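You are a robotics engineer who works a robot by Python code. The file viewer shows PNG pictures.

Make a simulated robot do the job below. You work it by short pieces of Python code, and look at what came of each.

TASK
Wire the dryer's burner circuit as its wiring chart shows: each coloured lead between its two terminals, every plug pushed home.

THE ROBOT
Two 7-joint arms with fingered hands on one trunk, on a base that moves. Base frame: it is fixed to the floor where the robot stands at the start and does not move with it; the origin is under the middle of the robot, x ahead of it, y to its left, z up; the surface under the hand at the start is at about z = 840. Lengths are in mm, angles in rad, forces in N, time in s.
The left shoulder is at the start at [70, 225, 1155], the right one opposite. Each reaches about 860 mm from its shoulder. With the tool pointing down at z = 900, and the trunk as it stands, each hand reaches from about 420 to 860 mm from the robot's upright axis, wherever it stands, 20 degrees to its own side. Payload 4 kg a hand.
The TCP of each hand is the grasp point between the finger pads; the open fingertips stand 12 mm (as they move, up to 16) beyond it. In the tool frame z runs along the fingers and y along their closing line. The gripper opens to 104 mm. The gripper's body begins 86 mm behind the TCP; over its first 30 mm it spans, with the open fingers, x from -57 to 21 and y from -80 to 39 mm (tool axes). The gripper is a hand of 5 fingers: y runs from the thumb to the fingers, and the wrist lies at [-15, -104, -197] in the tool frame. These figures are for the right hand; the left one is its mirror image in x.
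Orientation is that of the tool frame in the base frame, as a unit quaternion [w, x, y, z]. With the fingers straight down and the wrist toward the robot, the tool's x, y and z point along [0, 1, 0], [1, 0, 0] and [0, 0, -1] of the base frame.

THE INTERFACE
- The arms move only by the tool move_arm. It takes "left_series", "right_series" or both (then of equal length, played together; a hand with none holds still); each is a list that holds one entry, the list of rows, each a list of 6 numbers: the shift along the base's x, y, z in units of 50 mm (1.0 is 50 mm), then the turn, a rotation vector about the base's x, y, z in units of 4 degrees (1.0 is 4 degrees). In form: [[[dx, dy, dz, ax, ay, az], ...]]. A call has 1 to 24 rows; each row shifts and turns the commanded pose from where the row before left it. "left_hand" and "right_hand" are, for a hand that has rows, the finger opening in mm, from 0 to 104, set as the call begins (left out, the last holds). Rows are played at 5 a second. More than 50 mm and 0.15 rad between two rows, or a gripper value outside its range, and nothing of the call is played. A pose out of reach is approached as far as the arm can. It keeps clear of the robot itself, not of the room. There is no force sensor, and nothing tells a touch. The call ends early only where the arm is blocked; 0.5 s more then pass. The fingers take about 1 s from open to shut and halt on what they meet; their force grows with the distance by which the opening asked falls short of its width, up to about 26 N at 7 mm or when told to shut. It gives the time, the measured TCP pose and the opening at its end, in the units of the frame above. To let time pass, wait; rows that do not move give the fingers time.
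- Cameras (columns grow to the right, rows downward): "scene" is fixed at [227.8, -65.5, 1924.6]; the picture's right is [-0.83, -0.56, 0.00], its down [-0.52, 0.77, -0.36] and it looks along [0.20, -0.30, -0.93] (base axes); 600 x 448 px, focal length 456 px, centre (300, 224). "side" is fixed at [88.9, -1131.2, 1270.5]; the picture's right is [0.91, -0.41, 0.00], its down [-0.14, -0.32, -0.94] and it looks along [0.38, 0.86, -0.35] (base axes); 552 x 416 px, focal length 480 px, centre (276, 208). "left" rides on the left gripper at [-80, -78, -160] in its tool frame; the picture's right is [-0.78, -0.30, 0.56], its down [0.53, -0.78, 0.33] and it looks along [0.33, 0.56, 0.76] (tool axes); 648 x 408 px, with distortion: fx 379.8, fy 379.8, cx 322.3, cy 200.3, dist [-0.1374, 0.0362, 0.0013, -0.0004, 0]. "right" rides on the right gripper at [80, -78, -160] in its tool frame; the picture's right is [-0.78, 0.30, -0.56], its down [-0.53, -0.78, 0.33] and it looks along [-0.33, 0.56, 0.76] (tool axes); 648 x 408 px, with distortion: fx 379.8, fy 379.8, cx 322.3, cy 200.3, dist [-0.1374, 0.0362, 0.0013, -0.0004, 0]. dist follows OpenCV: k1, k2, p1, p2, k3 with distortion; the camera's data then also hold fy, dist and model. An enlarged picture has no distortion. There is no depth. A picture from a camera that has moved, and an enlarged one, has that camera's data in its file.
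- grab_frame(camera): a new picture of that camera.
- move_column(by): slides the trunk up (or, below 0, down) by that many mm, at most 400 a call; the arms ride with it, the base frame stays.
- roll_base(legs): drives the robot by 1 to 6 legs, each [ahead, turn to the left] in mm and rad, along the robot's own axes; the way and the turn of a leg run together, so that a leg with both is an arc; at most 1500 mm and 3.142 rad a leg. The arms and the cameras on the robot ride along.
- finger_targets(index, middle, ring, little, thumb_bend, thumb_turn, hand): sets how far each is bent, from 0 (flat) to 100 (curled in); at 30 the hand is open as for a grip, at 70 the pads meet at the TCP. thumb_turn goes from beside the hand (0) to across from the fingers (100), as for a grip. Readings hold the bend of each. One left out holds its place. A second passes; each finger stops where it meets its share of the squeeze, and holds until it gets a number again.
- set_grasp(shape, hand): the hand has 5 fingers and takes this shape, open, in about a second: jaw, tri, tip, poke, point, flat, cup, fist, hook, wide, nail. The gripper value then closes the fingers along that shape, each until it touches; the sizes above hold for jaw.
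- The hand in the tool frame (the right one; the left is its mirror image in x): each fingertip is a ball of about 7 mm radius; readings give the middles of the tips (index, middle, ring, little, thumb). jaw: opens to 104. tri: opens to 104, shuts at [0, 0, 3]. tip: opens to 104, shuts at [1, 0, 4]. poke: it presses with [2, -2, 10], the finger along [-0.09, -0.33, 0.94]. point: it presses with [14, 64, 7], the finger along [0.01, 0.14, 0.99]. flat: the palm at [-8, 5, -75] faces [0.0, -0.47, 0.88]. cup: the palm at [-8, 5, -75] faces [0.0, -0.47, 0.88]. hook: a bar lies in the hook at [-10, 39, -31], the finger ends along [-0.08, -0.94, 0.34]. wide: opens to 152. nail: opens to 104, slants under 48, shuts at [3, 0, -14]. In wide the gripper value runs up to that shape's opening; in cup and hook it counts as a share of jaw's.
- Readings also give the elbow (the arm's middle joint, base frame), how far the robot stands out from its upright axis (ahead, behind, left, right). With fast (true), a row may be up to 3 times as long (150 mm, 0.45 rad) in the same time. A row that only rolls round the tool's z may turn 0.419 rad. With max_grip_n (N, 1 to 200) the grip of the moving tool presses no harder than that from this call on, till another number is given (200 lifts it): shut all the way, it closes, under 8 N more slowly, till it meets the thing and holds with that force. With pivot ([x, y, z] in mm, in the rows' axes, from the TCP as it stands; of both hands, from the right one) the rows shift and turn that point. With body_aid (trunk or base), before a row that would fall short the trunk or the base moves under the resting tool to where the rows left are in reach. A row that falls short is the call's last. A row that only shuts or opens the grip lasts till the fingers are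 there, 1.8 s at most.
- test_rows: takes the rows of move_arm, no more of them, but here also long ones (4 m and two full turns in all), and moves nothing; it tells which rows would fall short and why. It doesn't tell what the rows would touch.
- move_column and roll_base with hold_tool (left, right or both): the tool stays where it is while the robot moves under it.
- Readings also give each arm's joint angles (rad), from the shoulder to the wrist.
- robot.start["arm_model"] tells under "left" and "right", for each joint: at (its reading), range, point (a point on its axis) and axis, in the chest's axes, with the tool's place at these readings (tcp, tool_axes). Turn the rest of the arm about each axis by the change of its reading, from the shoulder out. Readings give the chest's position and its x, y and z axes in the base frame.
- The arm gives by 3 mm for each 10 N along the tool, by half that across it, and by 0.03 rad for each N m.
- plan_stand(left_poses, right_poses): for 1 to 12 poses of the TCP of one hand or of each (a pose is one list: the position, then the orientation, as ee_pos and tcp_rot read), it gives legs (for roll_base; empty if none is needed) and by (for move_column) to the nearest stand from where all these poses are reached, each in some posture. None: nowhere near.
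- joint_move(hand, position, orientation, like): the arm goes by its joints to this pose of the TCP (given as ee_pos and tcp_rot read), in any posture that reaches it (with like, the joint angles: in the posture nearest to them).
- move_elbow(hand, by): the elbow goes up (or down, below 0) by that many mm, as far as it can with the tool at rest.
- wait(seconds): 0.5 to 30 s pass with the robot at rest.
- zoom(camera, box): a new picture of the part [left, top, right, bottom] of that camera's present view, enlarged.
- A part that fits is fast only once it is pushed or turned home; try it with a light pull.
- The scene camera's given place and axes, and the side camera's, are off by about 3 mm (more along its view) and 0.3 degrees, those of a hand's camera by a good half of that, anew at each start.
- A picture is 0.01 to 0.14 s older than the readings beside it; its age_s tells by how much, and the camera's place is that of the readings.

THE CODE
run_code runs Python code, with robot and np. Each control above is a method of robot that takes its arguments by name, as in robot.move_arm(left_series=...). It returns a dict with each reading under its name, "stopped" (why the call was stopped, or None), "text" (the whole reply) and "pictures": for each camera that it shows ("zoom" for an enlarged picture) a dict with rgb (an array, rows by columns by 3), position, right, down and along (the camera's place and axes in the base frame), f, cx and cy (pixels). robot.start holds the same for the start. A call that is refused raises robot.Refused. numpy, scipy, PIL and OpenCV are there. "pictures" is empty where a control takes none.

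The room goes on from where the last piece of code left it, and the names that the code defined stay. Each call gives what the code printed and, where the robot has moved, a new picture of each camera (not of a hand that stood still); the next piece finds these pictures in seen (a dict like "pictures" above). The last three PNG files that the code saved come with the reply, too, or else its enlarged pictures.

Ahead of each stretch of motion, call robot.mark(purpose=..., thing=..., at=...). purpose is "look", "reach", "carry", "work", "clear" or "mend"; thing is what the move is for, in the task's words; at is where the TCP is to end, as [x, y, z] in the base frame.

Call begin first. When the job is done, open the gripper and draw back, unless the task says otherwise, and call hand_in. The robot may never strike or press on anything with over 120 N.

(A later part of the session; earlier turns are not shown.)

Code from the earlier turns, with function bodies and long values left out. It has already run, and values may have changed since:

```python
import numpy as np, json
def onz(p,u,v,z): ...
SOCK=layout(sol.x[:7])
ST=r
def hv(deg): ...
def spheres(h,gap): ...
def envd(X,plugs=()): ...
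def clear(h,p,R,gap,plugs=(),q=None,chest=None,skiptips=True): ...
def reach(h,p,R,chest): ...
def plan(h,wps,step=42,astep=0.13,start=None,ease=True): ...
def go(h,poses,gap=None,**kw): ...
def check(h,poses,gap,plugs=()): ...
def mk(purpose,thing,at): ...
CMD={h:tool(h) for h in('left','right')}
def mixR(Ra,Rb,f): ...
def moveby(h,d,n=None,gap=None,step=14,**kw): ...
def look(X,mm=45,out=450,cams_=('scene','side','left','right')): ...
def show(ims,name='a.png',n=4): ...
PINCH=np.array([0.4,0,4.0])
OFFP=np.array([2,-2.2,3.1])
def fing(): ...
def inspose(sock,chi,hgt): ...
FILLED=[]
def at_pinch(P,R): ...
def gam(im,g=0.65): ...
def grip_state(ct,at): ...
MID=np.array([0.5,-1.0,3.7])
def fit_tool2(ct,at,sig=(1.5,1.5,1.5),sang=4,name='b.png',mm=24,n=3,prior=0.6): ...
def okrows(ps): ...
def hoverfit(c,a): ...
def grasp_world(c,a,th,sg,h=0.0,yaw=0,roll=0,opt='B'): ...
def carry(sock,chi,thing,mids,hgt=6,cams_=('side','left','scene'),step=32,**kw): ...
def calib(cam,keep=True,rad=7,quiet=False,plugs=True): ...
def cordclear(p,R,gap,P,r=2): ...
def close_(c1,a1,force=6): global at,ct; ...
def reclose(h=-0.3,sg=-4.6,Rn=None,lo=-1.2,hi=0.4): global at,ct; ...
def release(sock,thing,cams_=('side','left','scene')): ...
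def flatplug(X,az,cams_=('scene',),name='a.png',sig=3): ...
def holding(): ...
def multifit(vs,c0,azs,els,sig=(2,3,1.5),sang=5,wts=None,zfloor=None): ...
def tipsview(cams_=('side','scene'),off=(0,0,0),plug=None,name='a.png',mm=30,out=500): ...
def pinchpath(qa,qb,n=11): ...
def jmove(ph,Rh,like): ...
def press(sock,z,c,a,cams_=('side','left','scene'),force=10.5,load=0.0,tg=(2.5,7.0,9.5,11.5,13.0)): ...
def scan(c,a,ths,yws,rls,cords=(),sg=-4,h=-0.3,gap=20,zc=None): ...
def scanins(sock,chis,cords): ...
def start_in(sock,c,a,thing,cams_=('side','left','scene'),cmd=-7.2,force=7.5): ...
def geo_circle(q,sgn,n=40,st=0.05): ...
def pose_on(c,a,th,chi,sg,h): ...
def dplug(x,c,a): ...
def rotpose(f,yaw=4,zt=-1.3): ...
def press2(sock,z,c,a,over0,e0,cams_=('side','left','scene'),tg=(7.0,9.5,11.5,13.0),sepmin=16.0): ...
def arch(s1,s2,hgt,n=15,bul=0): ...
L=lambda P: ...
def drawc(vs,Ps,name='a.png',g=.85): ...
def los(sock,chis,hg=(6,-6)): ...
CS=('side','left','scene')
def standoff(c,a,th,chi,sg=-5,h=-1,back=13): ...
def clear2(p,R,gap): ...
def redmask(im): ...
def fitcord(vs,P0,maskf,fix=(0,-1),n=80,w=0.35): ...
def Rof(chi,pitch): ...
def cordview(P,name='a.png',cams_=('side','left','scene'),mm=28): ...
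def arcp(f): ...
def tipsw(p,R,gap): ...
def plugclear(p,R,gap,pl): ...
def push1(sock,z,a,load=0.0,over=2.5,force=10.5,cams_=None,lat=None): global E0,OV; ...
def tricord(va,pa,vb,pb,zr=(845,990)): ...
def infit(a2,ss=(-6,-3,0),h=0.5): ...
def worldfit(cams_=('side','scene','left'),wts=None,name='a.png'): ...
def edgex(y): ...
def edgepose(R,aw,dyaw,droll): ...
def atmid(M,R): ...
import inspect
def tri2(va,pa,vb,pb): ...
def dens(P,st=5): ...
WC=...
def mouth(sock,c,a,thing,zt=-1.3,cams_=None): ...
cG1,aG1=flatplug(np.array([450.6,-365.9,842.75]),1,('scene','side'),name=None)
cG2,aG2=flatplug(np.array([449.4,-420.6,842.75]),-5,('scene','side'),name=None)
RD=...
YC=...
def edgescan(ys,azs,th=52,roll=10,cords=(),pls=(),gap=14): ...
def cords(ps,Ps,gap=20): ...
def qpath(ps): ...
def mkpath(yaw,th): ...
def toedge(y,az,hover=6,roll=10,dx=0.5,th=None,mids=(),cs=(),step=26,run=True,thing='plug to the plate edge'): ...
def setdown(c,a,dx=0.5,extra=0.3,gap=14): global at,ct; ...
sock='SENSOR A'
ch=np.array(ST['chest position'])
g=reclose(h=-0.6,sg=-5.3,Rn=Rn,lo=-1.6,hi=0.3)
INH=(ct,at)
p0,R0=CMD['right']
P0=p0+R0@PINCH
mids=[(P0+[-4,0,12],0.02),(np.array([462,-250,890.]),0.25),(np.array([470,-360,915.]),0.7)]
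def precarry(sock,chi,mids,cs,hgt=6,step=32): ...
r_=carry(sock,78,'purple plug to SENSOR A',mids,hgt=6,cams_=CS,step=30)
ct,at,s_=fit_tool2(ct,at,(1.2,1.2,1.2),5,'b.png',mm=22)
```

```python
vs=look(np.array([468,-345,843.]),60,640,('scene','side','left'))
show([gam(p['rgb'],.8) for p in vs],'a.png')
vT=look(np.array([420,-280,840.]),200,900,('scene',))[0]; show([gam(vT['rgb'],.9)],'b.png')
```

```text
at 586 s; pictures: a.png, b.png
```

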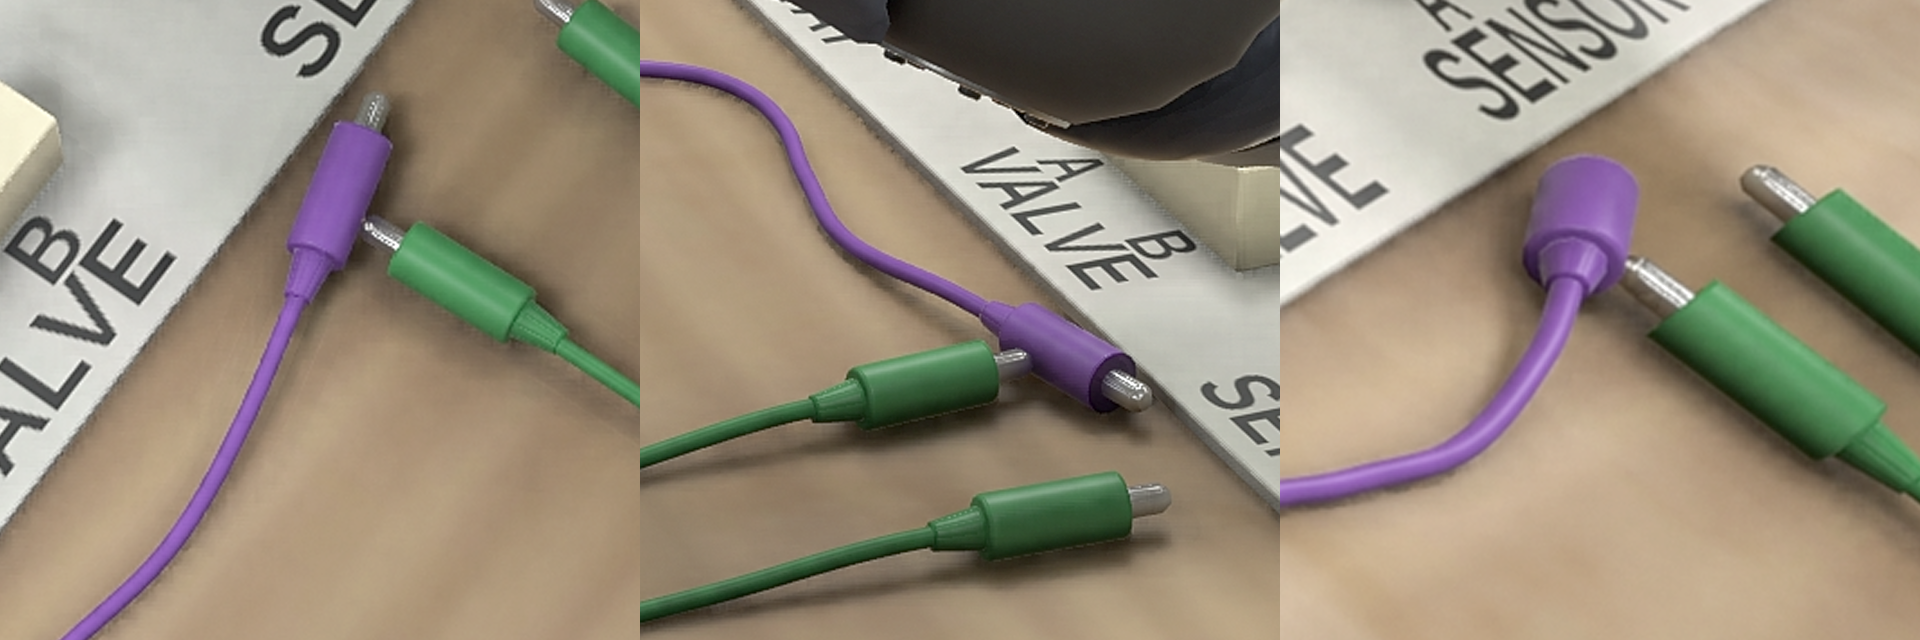

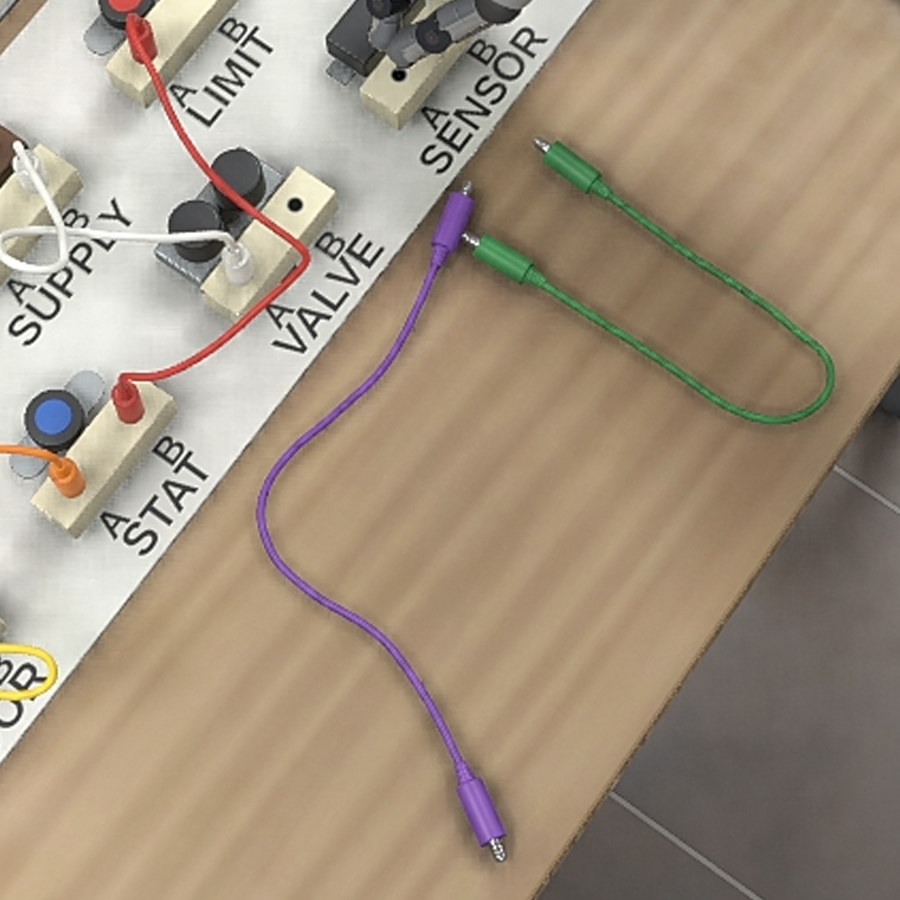

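```python
cP1,aP1=flatplug(np.array([481,-370,842.75]),-105,('scene','side','left'),name='a.png')
X=onz(vT,482,812,842.75); cP2,aP2=flatplug(X,150,('scene','side'),name='b.png')
cG1,aG1=flatplug(cG1,0,('scene','side'),name=None); cG2,aG2=flatplug(cG2,-5,('scene','side'),name=None); GP=[(cG1,aG1),(cG2,aG2)]
print('edge',edgex(cP1[1]))
def azscan(P,azs,ths):
    for th in ths:
        o=[]
        for az in azs:
            p,R=grasp_world(np.array(P,float),hv(az),th,-4,h=1.3); b=reach('right',p,R,ch); o.append('--' if b is None else '%.2f'%b[0])
        print(th,dict(zip(azs,o)))
azscan(cP2,(-240,-210,-180,-150,-120,-90,-30,30,60,90),(70,90,105))
```

```text
plug [ 484.2  -366.83  842.75] az -104.3 el -0.0 0.11
plug [ 319.88 -158.53  842.75] az 148.4 el -0.0 0.31
plug [ 450.28 -366.06  842.75] az 1.9 el 0.0 0.25
plug [ 449.41 -420.54  842.75] az -5.2 el 0.0 0.24
edge 492.4081278746637
70 {-240: '--', -210: '--', -180: '0.02', -150: '0.13', -120: '0.28', -90: '0.20', -30: '0.11', 30: '0.37', 60: '0.47', 90: '0.33'}
90 {-240: '--', -210: '--', -180: '0.06', -150: '0.26', -120: '0.18', -90: '0.11', -30: '0.23', 30: '0.52', 60: '0.38', 90: '0.31'}
105 {-240: '--', -210: '--', -180: '0.18', -150: '0.21', -120: '0.11', -90: '0.12', -30: '0.39', 30: '0.44', 60: '0.33', 90: '0.29'}
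at 586 s; pictures: a.png, b.png
```

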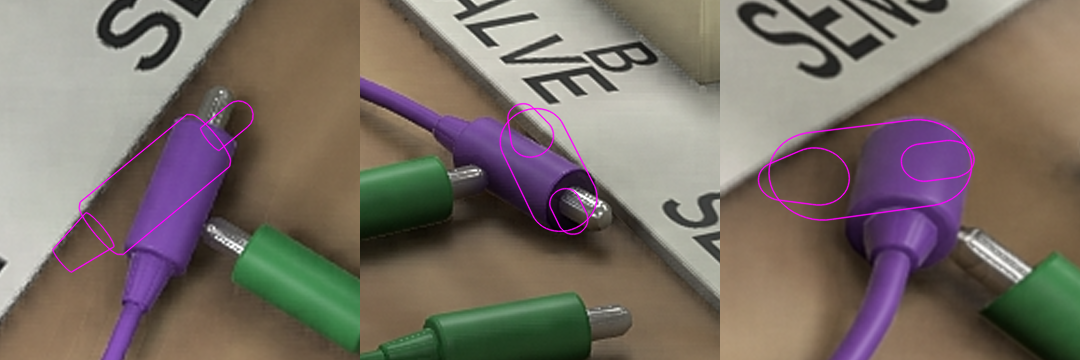

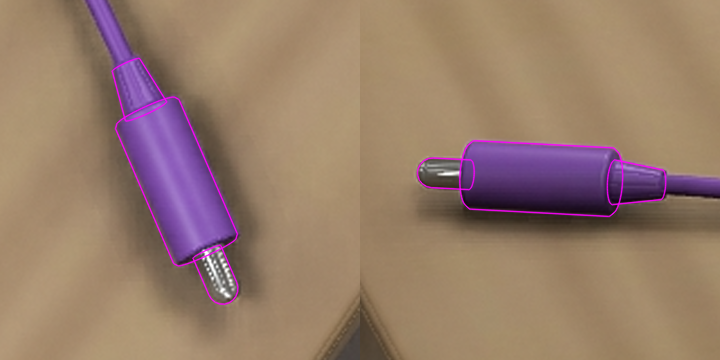

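```python
cP1,aP1=flatplug(np.array([481,-369,842.75]),-74,('scene','side','left'),name='a.png')
print('edge',edgex(cP1[1]))
for P in (cP2,(400,-220,842.75),(340,-590,842.75)):
    print(P); azscan(P,(-190,-170,75,90,105,120,135,150,165),(60,90,110))
```

```text
plug [ 479.12 -367.31  842.75] az -76.7 el 0.0 0.26
edge 492.39775430816997
[ 319.88 -158.53  842.75]
60 {-190: '--', -170: '0.21', 75: '0.40', 90: '0.33', 105: '0.27', 120: '--', 135: '--', 150: '--', 165: '--'}
90 {-190: '--', -170: '0.12', 75: '0.34', 90: '0.31', 105: '--', 120: '--', 135: '--', 150: '--', 165: '--'}
110 {-190: '0.14', -170: '0.29', 75: '0.30', 90: '0.28', 105: '--', 120: '--', 135: '--', 150: '0.02', 165: '0.11'}
(400, -220, 842.75)
60 {-190: '--', -170: '0.18', 75: '0.30', 90: '0.23', 105: '0.04', 120: '0.02', 135: '--', 150: '--', 165: '--'}
90 {-190: '0.07', -170: '0.17', 75: '0.28', 90: '0.26', 105: '--', 120: '--', 135: '--', 150: '--', 165: '0.04'}
110 {-190: '0.19', -170: '0.28', 75: '0.24', 90: '0.23', 105: '--', 120: '--', 135: '--', 150: '0.07', 165: '0.16'}
(340, -590, 842.75)
60 {-190: '0.39', -170: '0.38', 75: '0.02', 90: '0.03', 105: '0.09', 120: '0.30', 135: '0.42', 150: '0.28', 165: '0.26'}
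90 {-190: '0.29', -170: '0.50', 75: '0.24', 90: '0.27', 105: '0.30', 120: '0.33', 135: '0.34', 150: '0.37', 165: '0.40'}
110 {-190: '0.57', -170: '0.60', 75: '0.37', 90: '0.36', 105: '0.31', 120: '0.30', 135: '0.38', 150: '0.49', 165: '0.57'}
at 586 s; pictures: a.png
```

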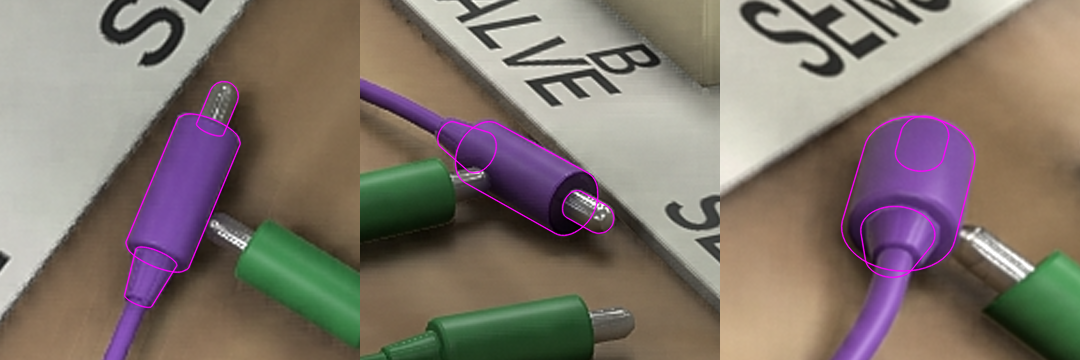

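```python
S=spheres('right',19); print(np.round(S[:8],1))
def flatpose(M,az,th,roll=0):
    _,R=grasp_world(np.zeros(3),hv(az),th,0,roll=roll); return np.array(M,float)+OFFP-R@MID,R
for th in (46,50,56):
  for az in (-55,-45,-35):
    for rl in (0,4):
        p,R=flatpose((474,-368,844.6),az,th,rl); cl=clear('right',p-OFFP,R,19,FILLED); X=p-OFFP+S[:,:3]@R.T
        print(th,az,rl,cl['table'],cl['blocks'],cordclear(p-OFFP,R,19,RD),[plugclear(p-OFFP,R,19,q) for q in GP],'knuckle',X[1].round(0),'thumb2',X[4].round(0))
```

```text
[[  1.   16.5   3.8   8.5   0. ]
 [  2.4  20.1   1.    8.5   0. ]
 [  3.8  23.7  -1.8   8.5   0. ]
 [  5.3  27.4  -4.6   8.5   0. ]
 [  6.7  31.   -7.4   8.5   0. ]
 [  6.7  31.   -7.4   9.5   1. ]
 [  7.7  33.4 -12.7   9.5   1. ]
 [  8.8  35.9 -18.    9.5   1. ]]
46 -55 0 (2.0, 1) (23.4, 8) (19.3, 8) [(-3.8, 3), (30.0, 3)] knuckle [ 489. -353.  845.] thumb2 [ 493. -340.  848.]
46 -55 4 (4.2, 1) (24.2, 1) (21.9, 8) [(-4.0, 3), (29.9, 3)] knuckle [ 489. -353.  847.] thumb2 [ 493. -340.  850.]
46 -45 0 (2.0, 1) (29.2, 1) (23.7, 8) [(-1.6, 3), (28.1, 3)] knuckle [ 487. -351.  845.] thumb2 [ 488. -337.  848.]
46 -45 4 (4.2, 1) (29.4, 1) (25.7, 8) [(-1.8, 3), (27.6, 4)] knuckle [ 487. -351.  847.] thumb2 [ 488. -337.  850.]
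46 -35 0 (2.0, 1) (34.8, 1) (28.2, 8) [(0.4, 3), (24.6, 4)] knuckle [ 483. -349.  845.] thumb2 [ 482. -335.  848.]
46 -35 4 (4.2, 1) (35.0, 1) (29.5, 8) [(0.3, 3), (23.1, 4)] knuckle [ 483. -349.  847.] thumb2 [ 482. -335.  850.]
50 -55 0 (2.9, 1) (22.7, 8) (19.5, 8) [(-3.7, 3), (30.0, 3)] knuckle [ 489. -353.  845.] thumb2 [ 493. -340.  849.]
50 -55 4 (5.1, 1) (24.0, 1) (22.5, 8) [(-3.9, 3), (29.9, 3)] knuckle [ 489. -353.  847.] thumb2 [ 493. -340.  851.]
50 -45 0 (2.9, 1) (28.6, 8) (23.2, 8) [(-1.6, 3), (28.0, 3)] knuckle [ 487. -351.  845.] thumb2 [ 488. -337.  849.]
50 -45 4 (5.1, 1) (29.2, 1) (25.4, 8) [(-1.7, 3), (27.2, 4)] knuckle [ 487. -351.  847.] thumb2 [ 488. -337.  851.]
50 -35 0 (2.9, 1) (34.6, 1) (27.2, 8) [(0.5, 3), (24.5, 4)] knuckle [ 483. -349.  845.] thumb2 [ 483. -335.  849.]
50 -35 4 (5.1, 1) (34.8, 1) (28.6, 8) [(0.4, 3), (22.9, 4)] knuckle [ 483. -349.  847.] thumb2 [ 482. -335.  851.]
56 -55 0 (4.1, 1) (21.5, 8) (20.5, 2) [(-3.6, 3), (29.9, 3)] knuckle [ 490. -353.  846.] thumb2 [ 494. -340.  850.]
56 -55 4 (6.3, 1) (23.8, 1) (21.7, 2) [(-3.8, 3), (29.8, 3)] knuckle [ 489. -353.  847.] thumb2 [ 493. -341.  853.]
56 -45 0 (4.1, 1) (26.8, 8) (22.9, 8) [(-1.5, 3), (27.7, 3)] knuckle [ 487. -351.  846.] thumb2 [ 489. -337.  850.]
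56 -45 4 (6.3, 1) (28.9, 1) (25.4, 8) [(-1.6, 3), (26.6, 4)] knuckle [ 487. -351.  847.] thumb2 [ 488. -338.  853.]
56 -35 0 (4.1, 1) (32.7, 11) (26.0, 8) [(0.6, 3), (24.3, 4)] knuckle [ 484. -349.  846.] thumb2 [ 483. -335.  850.]
56 -35 4 (6.3, 1) (34.4, 1) (27.7, 8) [(0.5, 3), (22.5, 4)] knuckle [ 483. -349.  847.] thumb2 [ 483. -336.  853.]
at 586 s; pictures: none, as the robot has not moved
```

```python
p1,R1=flatpose((479.5,-366,862),-47,48,3); p0,R0=CMD['right']; P0=p0+R0@PINCH; P1=p1+R1@PINCH
wps=[at_pinch(P0+[-22,4,6],mixR(R0,R1,0.25)),at_pinch(P1+[6,-12,24],mixR(R0,R1,0.85)),(p1,R1,14)]
ps=plan('right',wps,step=26,astep=0.13); print(check('right',ps,19,FILLED),cords(ps,(RD,WC)))
if okrows(ps):
    mk('mend','fallen purple plug',p1-[5,0,17]); go('right',ps,gap=19); fing()
    ct,at=hoverfit(cP1,aP1); print(np.round(ST['right_joint angles'],2))
```

```text
(16, 0.06, {'table': (24.6, 1, 15), 'chart': (158.2, 1, 0), 'blocks': (21.6, 1, 15), 'plugs': (39.9, 2, 14)}) [(14.6, 14), (45.6, 13)]
t=591.0 right at [ 479.8 -365.9  868.2] err [-0.88  0.19 -0.03] rot [ 0.17  0.2  -0.38] gap 20.1 chest z 1263.3 elbow [171.6, -537.6, 1221.3] stopped None
  tips [0.5, 16.0, 3.7] [0.1, -16.9, 3.4] gap 20.1 pinchCMD [ 482.42 -367.71  865.  ]
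{'s': -0.7, 'h': 19.4, 'lat': -1.7, 'sep': 32.9, 'th': 49.3, 'skew': -30.1} 0.3 offset [0.13 0.88 0.08]
[ 1.31  1.29 -2.16  2.05 -0.36 -0.74  1.03]
at 591 s; pictures: scene, right, side, b.png
```

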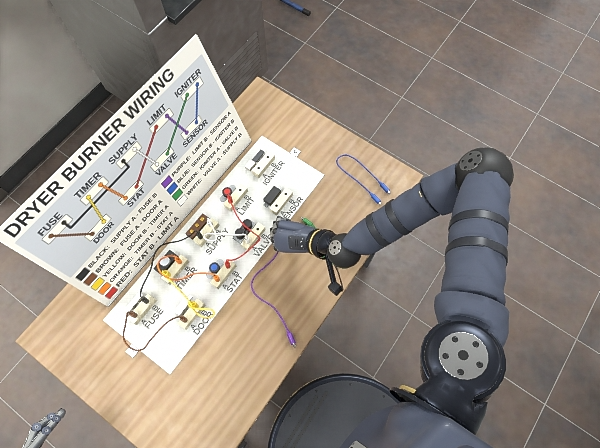

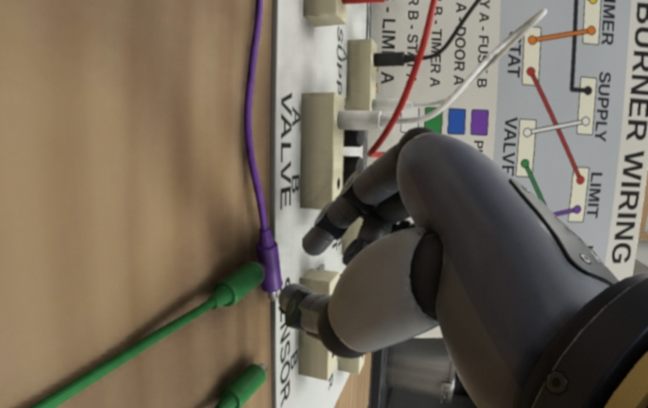

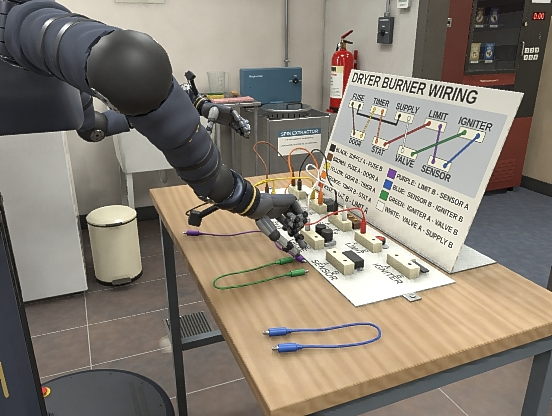

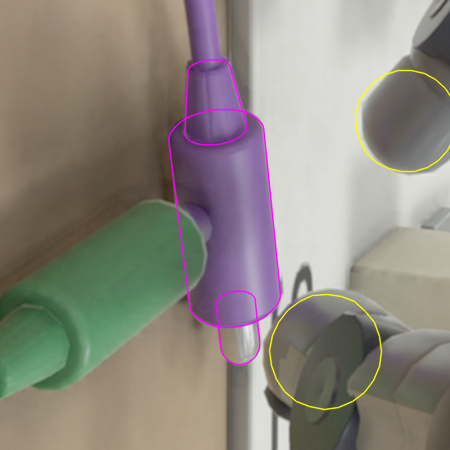

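```python
pa_,R=flatpose((479.2,-365.2,848.4),-47,48,3); p0=CMD['right'][0]
go('right',[(p0*0.5+pa_*0.5,R),(p0*0.15+pa_*0.85,R),(pa_,R)]); fing()
ct,at=hoverfit(cP1,aP1)
tipsview(('side','left'),plug=(cP1,aP1),mm=32,out=650)
```

```text
t=592.0 right at [ 479.4 -365.3  854.7] err [-0.98 -0.01  0.07] rot [ 0.24  0.24 -0.53] gap 20.1 chest z 1263.3 elbow [177.0, -532.6, 1216.5] stopped None
  tips [0.5, 16.0, 3.7] [0.1, -16.9, 3.4] gap 20.1 pinchCMD [ 482.12 -366.91  851.4 ]
{'s': -1.9, 'h': 5.3, 'lat': -1.4, 'sep': 32.9, 'th': 49.1, 'skew': -30.0} 0.22 offset [0.65 0.6  0.63]
at 592 s; pictures: scene, right, side, b.png, a.png
```

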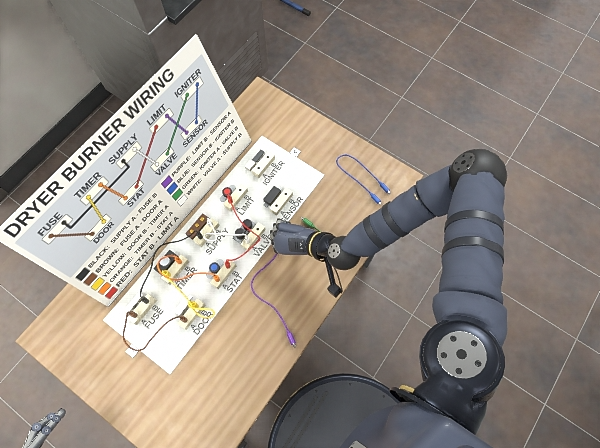

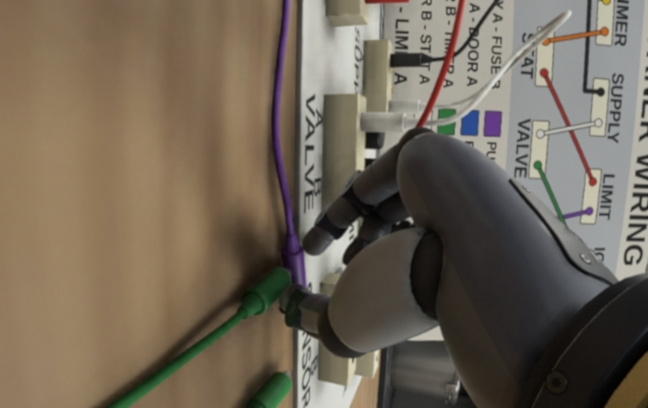

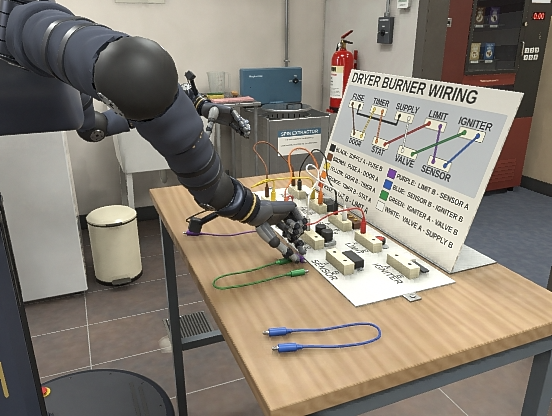

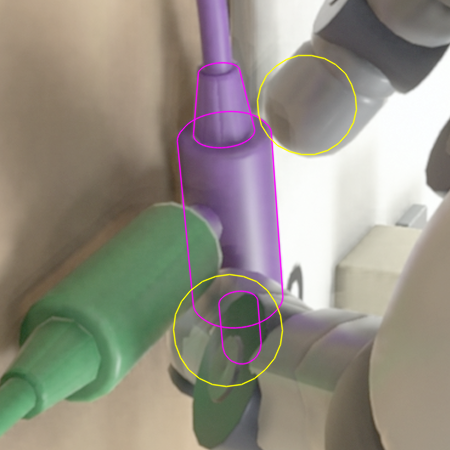

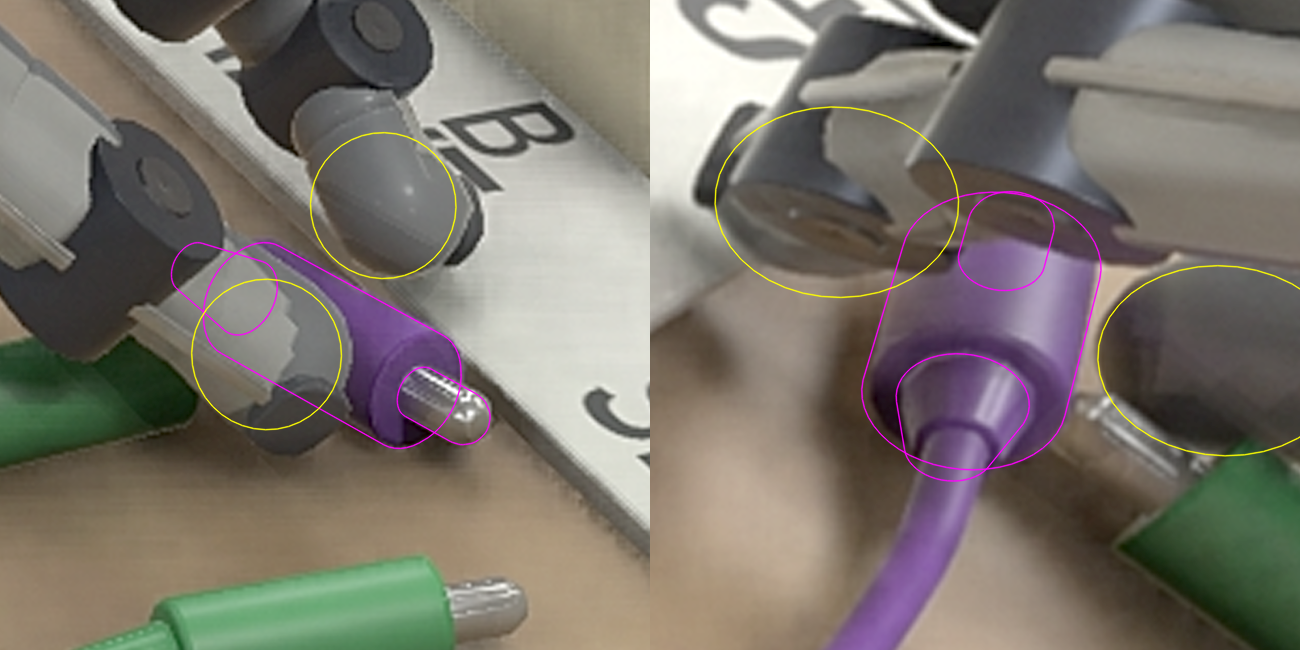

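```python
p,R=CMD['right']
go('right',[(p+[-2.5,-0.6,-1.0],R),(p+[-4.6,-1.1,-2.6],R),(p+[-5.2,-1.2,-3.8],R)]); fing()
c1=ct+R.T@np.array([3,1,3.8]); a1=at*[1,0.8,1]; a1/=np.linalg.norm(a1)
c1,a1,s_=fit_tool2(c1,a1,(2,2,1.5),6,'b.png',mm=26); print(grip_state(c1,a1),round(s_,2))
tipsview(('side','left'),mm=32,out=650)
```

```text
t=593.1 right at [ 476.7 -366.6  853.1] err [ 1.52 -0.11  2.27] rot [-0.14 -0.19 -0.07] gap 20.4 chest z 1263.4 elbow [173.9, -532.9, 1215.2] stopped None
  tips [0.0, 17.5, 3.2] [0.1, -16.9, 3.4] gap 20.4 pinchCMD [ 476.92 -368.11  847.6 ]
{'s': -1.0, 'h': 4.5, 'lat': 0.4, 'sep': 34.4, 'th': 48.0, 'skew': -29.7} 0.24
at 593 s; pictures: scene, right, side, b.png, a.png
```

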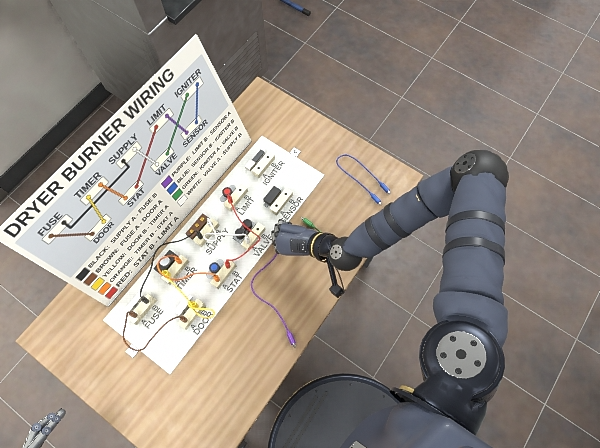

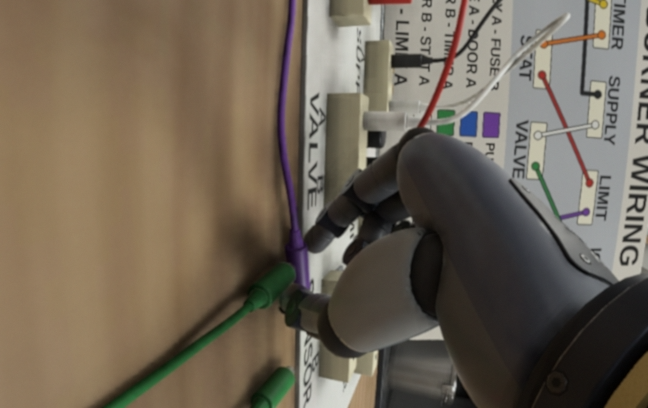

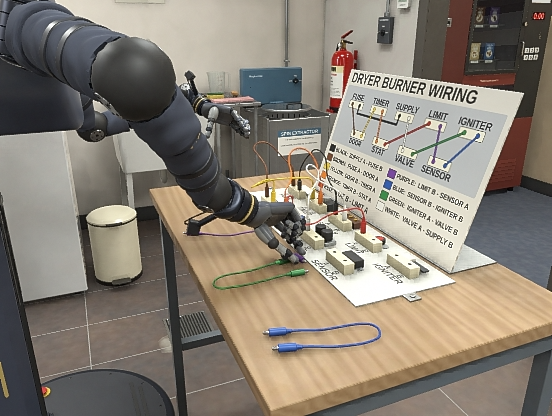

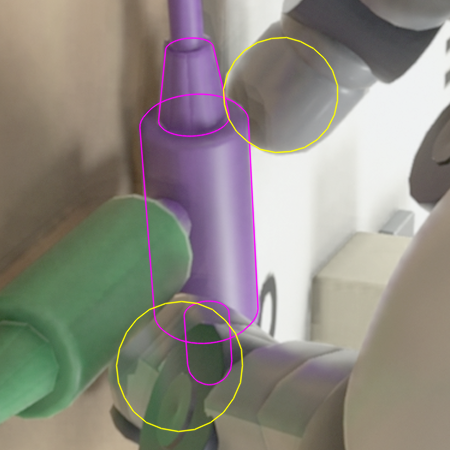

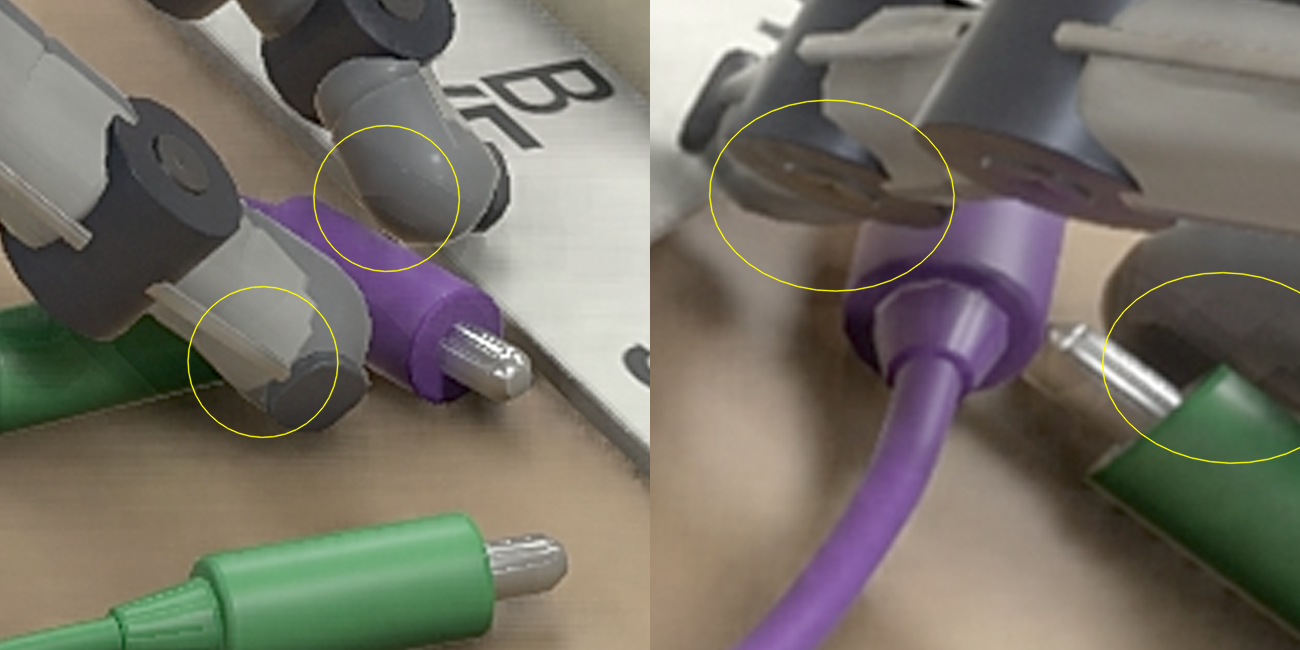

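```python
p,R=CMD['right']
go('right',[(p+[-2.5,-0.3,0.4],R),(p+[-4.2,-0.5,0.2],R)]); fing()
c1,a1,s_=fit_tool2(c1+R.T@np.array([1.5,0,2]),a1*[1,0.85,1]/np.linalg.norm(a1*[1,0.85,1]),(2,2,1.5),6,'b.png',mm=26); print(grip_state(c1,a1),round(s_,2))
tipsview(('side','left'),mm=32,out=650)
```

```text
t=594.0 right at [ 470.9 -367.   851.7] err [-0.08 -0.01  0.67] rot [ 0.07  0.28 -0.04] gap 18.9 chest z 1263.3 elbow [171.2, -537.1, 1217.1] stopped None
  tips [-0.2, 15.7, 3.9] [0.2, -15.6, 3.3] gap 18.9 pinchCMD [ 472.72 -368.61  847.8 ]
{'s': -1.9, 'h': 3.0, 'lat': -0.4, 'sep': 31.3, 'th': 50.1, 'skew': -32.7} 0.23
at 594 s; pictures: scene, right, side, b.png, a.png
```

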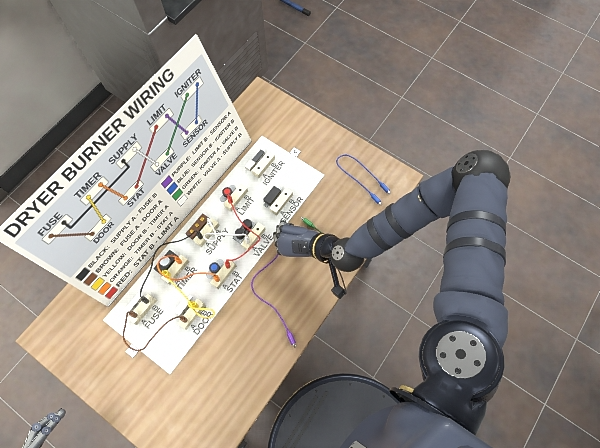

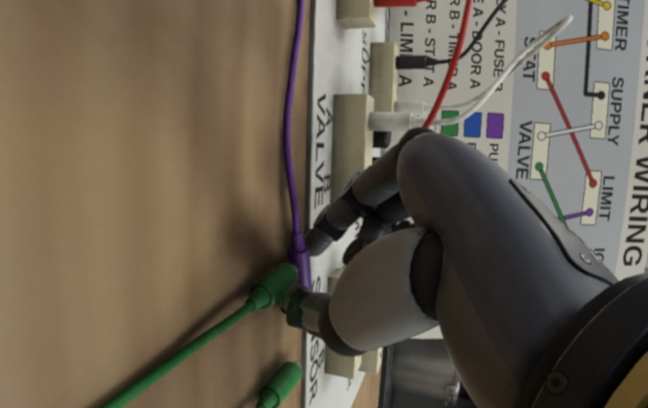

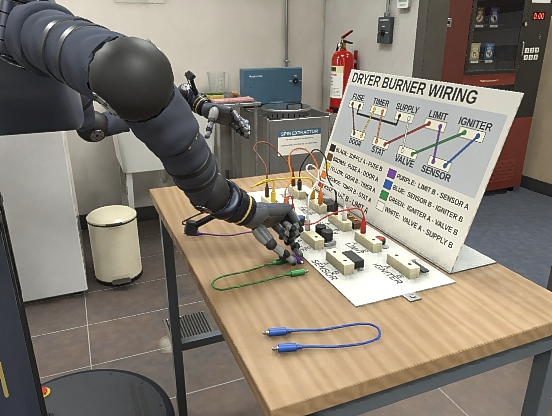

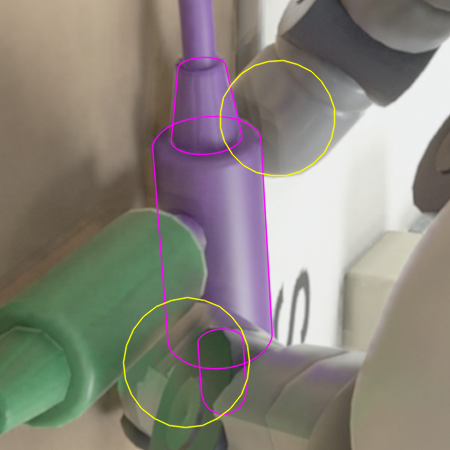

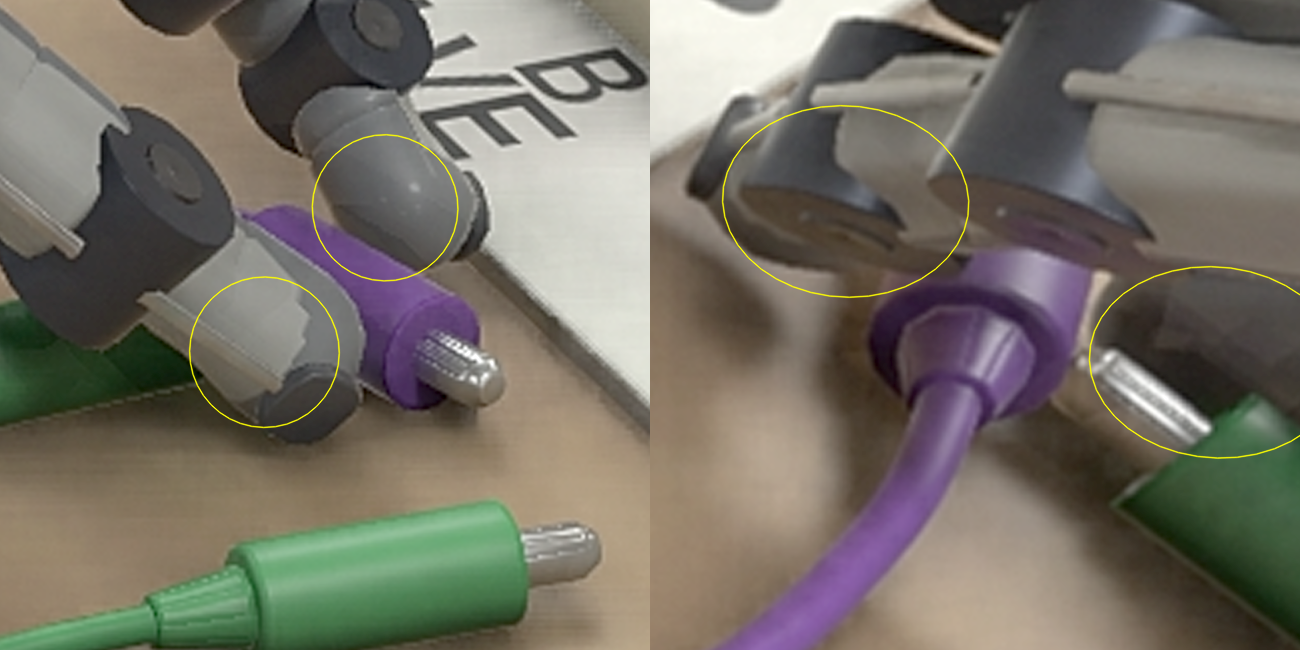

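```python
moveby('right',[0,0,-1.3],1)
g=close_(c1+CMD['right'][1].T@np.array([0,0,1.0]),a1,4.5)
tipsview(('side','left'),mm=32,out=650)
```

```text
t=594.9 right at [ 470.5 -366.9  851.6] err [-0.48  0.09  1.87] rot [-0.17  0.38 -0.02] gap 18.3 chest z 1263.4 elbow [171.2, -537.1, 1217.1] stopped None
t=596.0 right at [ 471.  -365.8  850.3] err [0.02 1.19 0.57] rot [-0.03  0.32 -0.08] gap 11.0 chest z 1263.3 elbow [172.9, -536.0, 1218.8] stopped None
  tips [1.1, 10.2, 4.4] [-1.0, -13.4, 3.2] gap 11.0 pinchCMD [ 472.72 -368.61  846.5 ]
closed {'s': -2.3, 'h': 1.8, 'lat': 0.4, 'sep': 23.7, 'th': 50.0, 'skew': -18.8} 0.21
at 596 s; pictures: scene, right, side, b.png, a.png
```

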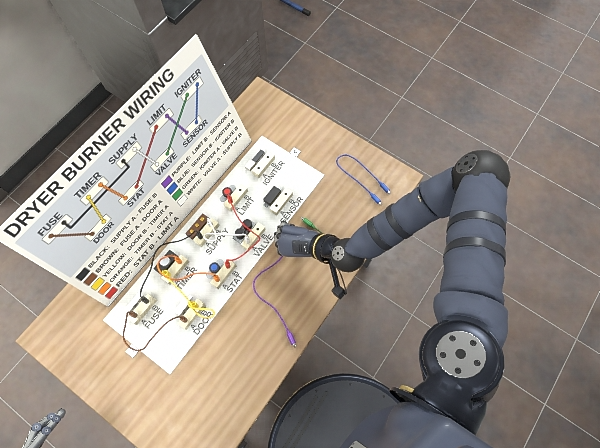

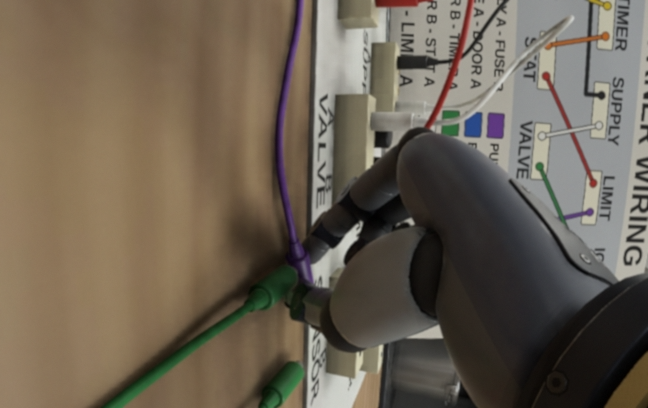

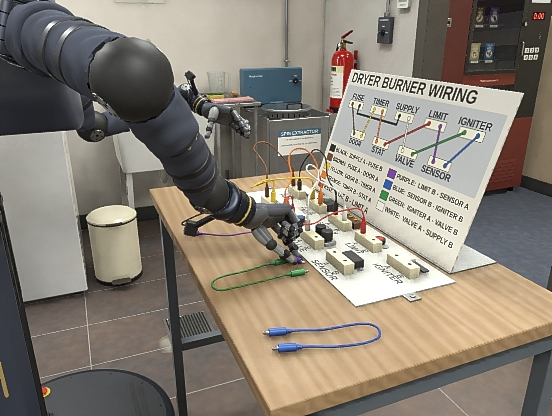

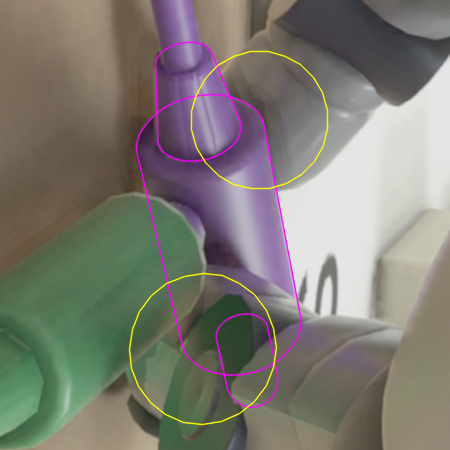

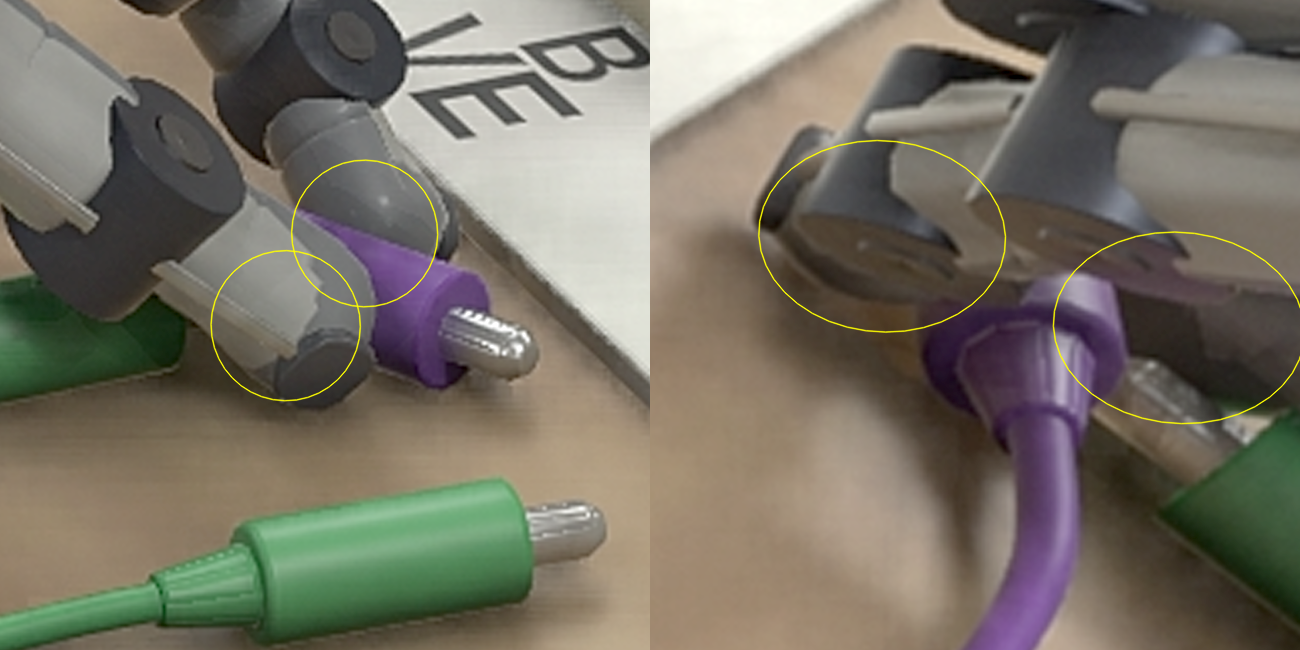

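```python
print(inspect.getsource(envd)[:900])
for nm,M,azs,rl in (('edge -385',(edgex(-385),-385,846),(-50,-40),11),('edge -395',(edgex(-395),-395,846),(-50,-40),11),('corner',(527.7,-394.7,867.5),(-55,-45,-35),0)):
    for az in azs:
        p,R=flatpose(M,az,47,rl); cl=clear('right',p-OFFP,R,14,FILLED)
        print(nm,az,cl['table'],cl['blocks'],cl['plugs'],cordclear(p-OFFP,R,14,RD),[plugclear(p-OFFP,R,14,q) for q in GP])
v=look(SOCK['SENSOR A']+[-5,5,0],30,600,('scene','left')); show([gam(q['rgb'],.9) for q in v],'a.png'); vC=v
```

```text
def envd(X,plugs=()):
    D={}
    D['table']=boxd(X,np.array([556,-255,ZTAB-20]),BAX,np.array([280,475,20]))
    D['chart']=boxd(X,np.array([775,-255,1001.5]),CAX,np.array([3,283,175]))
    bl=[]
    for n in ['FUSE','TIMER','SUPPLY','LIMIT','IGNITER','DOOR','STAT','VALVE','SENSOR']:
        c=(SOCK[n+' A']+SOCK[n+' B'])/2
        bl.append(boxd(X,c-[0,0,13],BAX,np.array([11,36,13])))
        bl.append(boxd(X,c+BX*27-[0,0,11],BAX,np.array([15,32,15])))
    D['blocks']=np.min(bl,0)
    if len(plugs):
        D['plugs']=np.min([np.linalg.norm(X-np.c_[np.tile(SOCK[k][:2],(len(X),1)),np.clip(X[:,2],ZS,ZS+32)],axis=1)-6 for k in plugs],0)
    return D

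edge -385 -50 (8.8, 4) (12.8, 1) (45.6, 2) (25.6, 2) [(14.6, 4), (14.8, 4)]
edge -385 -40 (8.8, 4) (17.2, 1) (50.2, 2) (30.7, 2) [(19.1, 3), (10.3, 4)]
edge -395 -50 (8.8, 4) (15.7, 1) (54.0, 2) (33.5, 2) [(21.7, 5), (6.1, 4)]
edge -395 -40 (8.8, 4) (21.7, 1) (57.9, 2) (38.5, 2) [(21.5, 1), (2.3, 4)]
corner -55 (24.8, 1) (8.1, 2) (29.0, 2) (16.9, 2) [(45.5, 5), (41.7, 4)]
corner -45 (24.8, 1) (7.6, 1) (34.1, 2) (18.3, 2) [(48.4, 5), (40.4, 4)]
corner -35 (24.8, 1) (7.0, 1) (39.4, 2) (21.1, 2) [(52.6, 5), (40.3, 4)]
at 596 s; pictures: a.png
```

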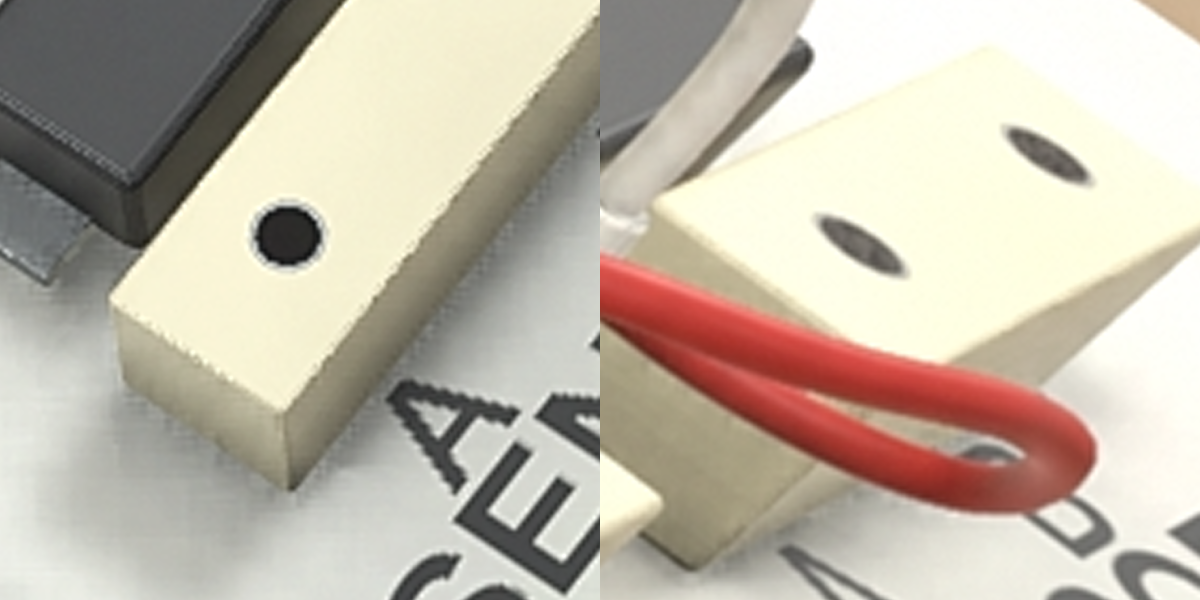

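```python
K=onz(vC[0],283,411,863.14); K2=onz(vC[0],108,298,863.14); print(K,K2,K-SOCK['SENSOR A'])
KOFF=K-SOCK['SENSOR A']
p0,R0=CMD['right']; P0=p0+R0@PINCH
M=K+hv(-46)*3+[0,0,6+7]; p2,R2=flatpose(M,-42,46,0); p2=p2+R2@(MID-(ct+at*g['s'])); P2=p2+R2@PINCH
wps=[at_pinch(P0+[1,0,10],R0),at_pinch(P0*0.6+P2*0.4+[0,0,17],mixR(R0,R2,0.5)),at_pinch(P2+[-10,5,3],R2),(p2,R2,14)]
ps=plan('right',wps,step=20,astep=0.1); print(check('right',ps,12,FILLED),cords(ps,(RD,WC),12))
if okrows(ps):
    mk('carry','purple plug to the block corner, to seat it in the pinch',p2-[0,0,9]); go('right',ps); fing()
    ct,at,s_=fit_tool2(ct,at*[1,0.5,1]/np.linalg.norm(at*[1,0.5,1]),(1.5,1.5,1.5),6,'b.png',mm=22); g=grip_state(ct,at); print(g,round(s_,2))
    calib('left'); c,a=worldfit(('side','left'),wts=[1,1])
```

```text
[ 525.51 -391.36  863.14] [ 547.01 -391.53  863.14] [-10.52  15.75   0.  ]
(7, 0.48, {'table': (13.2, 1, 0), 'chart': (172.0, 1, 6), 'blocks': (15.3, 1, 3), 'plugs': (36.8, 2, 3)}) [(15.2, 3), (38.9, 6)]
t=597.9 right at [ 528.4 -392.4  883.2] err [ 0.7   0.84 -0.73] rot [-0.09  0.36 -0.31] gap 0.0 chest z 1263.3 elbow [176.9, -537.4, 1234.6] stopped None
  tips [1.3, 2.9, 4.2] [-0.4, -6.9, 3.1] gap 0.0 pinchCMD [ 529.55 -394.91  880.78]
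{'s': -3.5, 'h': 0.6, 'lat': -0.5, 'sep': 10.0, 'th': 28.6, 'skew': -12.4} 0.13
calib left [-0.04  0.11  0.28  0.01  0.01 -0.  ] {'LIMIT B': 0.1, 'IGNITER B': 0.1, 'FUSE A*': 0.3, 'DOOR A*': 0.1, 'SUPPLY A*': 0.2, 'FUSE B*': 0.3, 'TIMER A*': 0.8, 'STAT A*': 0.2, 'TIMER B*': 0.5}
world [ 527.16 -395.89  874.25] az -54.2 el -20.8 d [-0.7   0.75 -2.03] 0.13
at 598 s; pictures: scene, right, side, b.png, a.png
```

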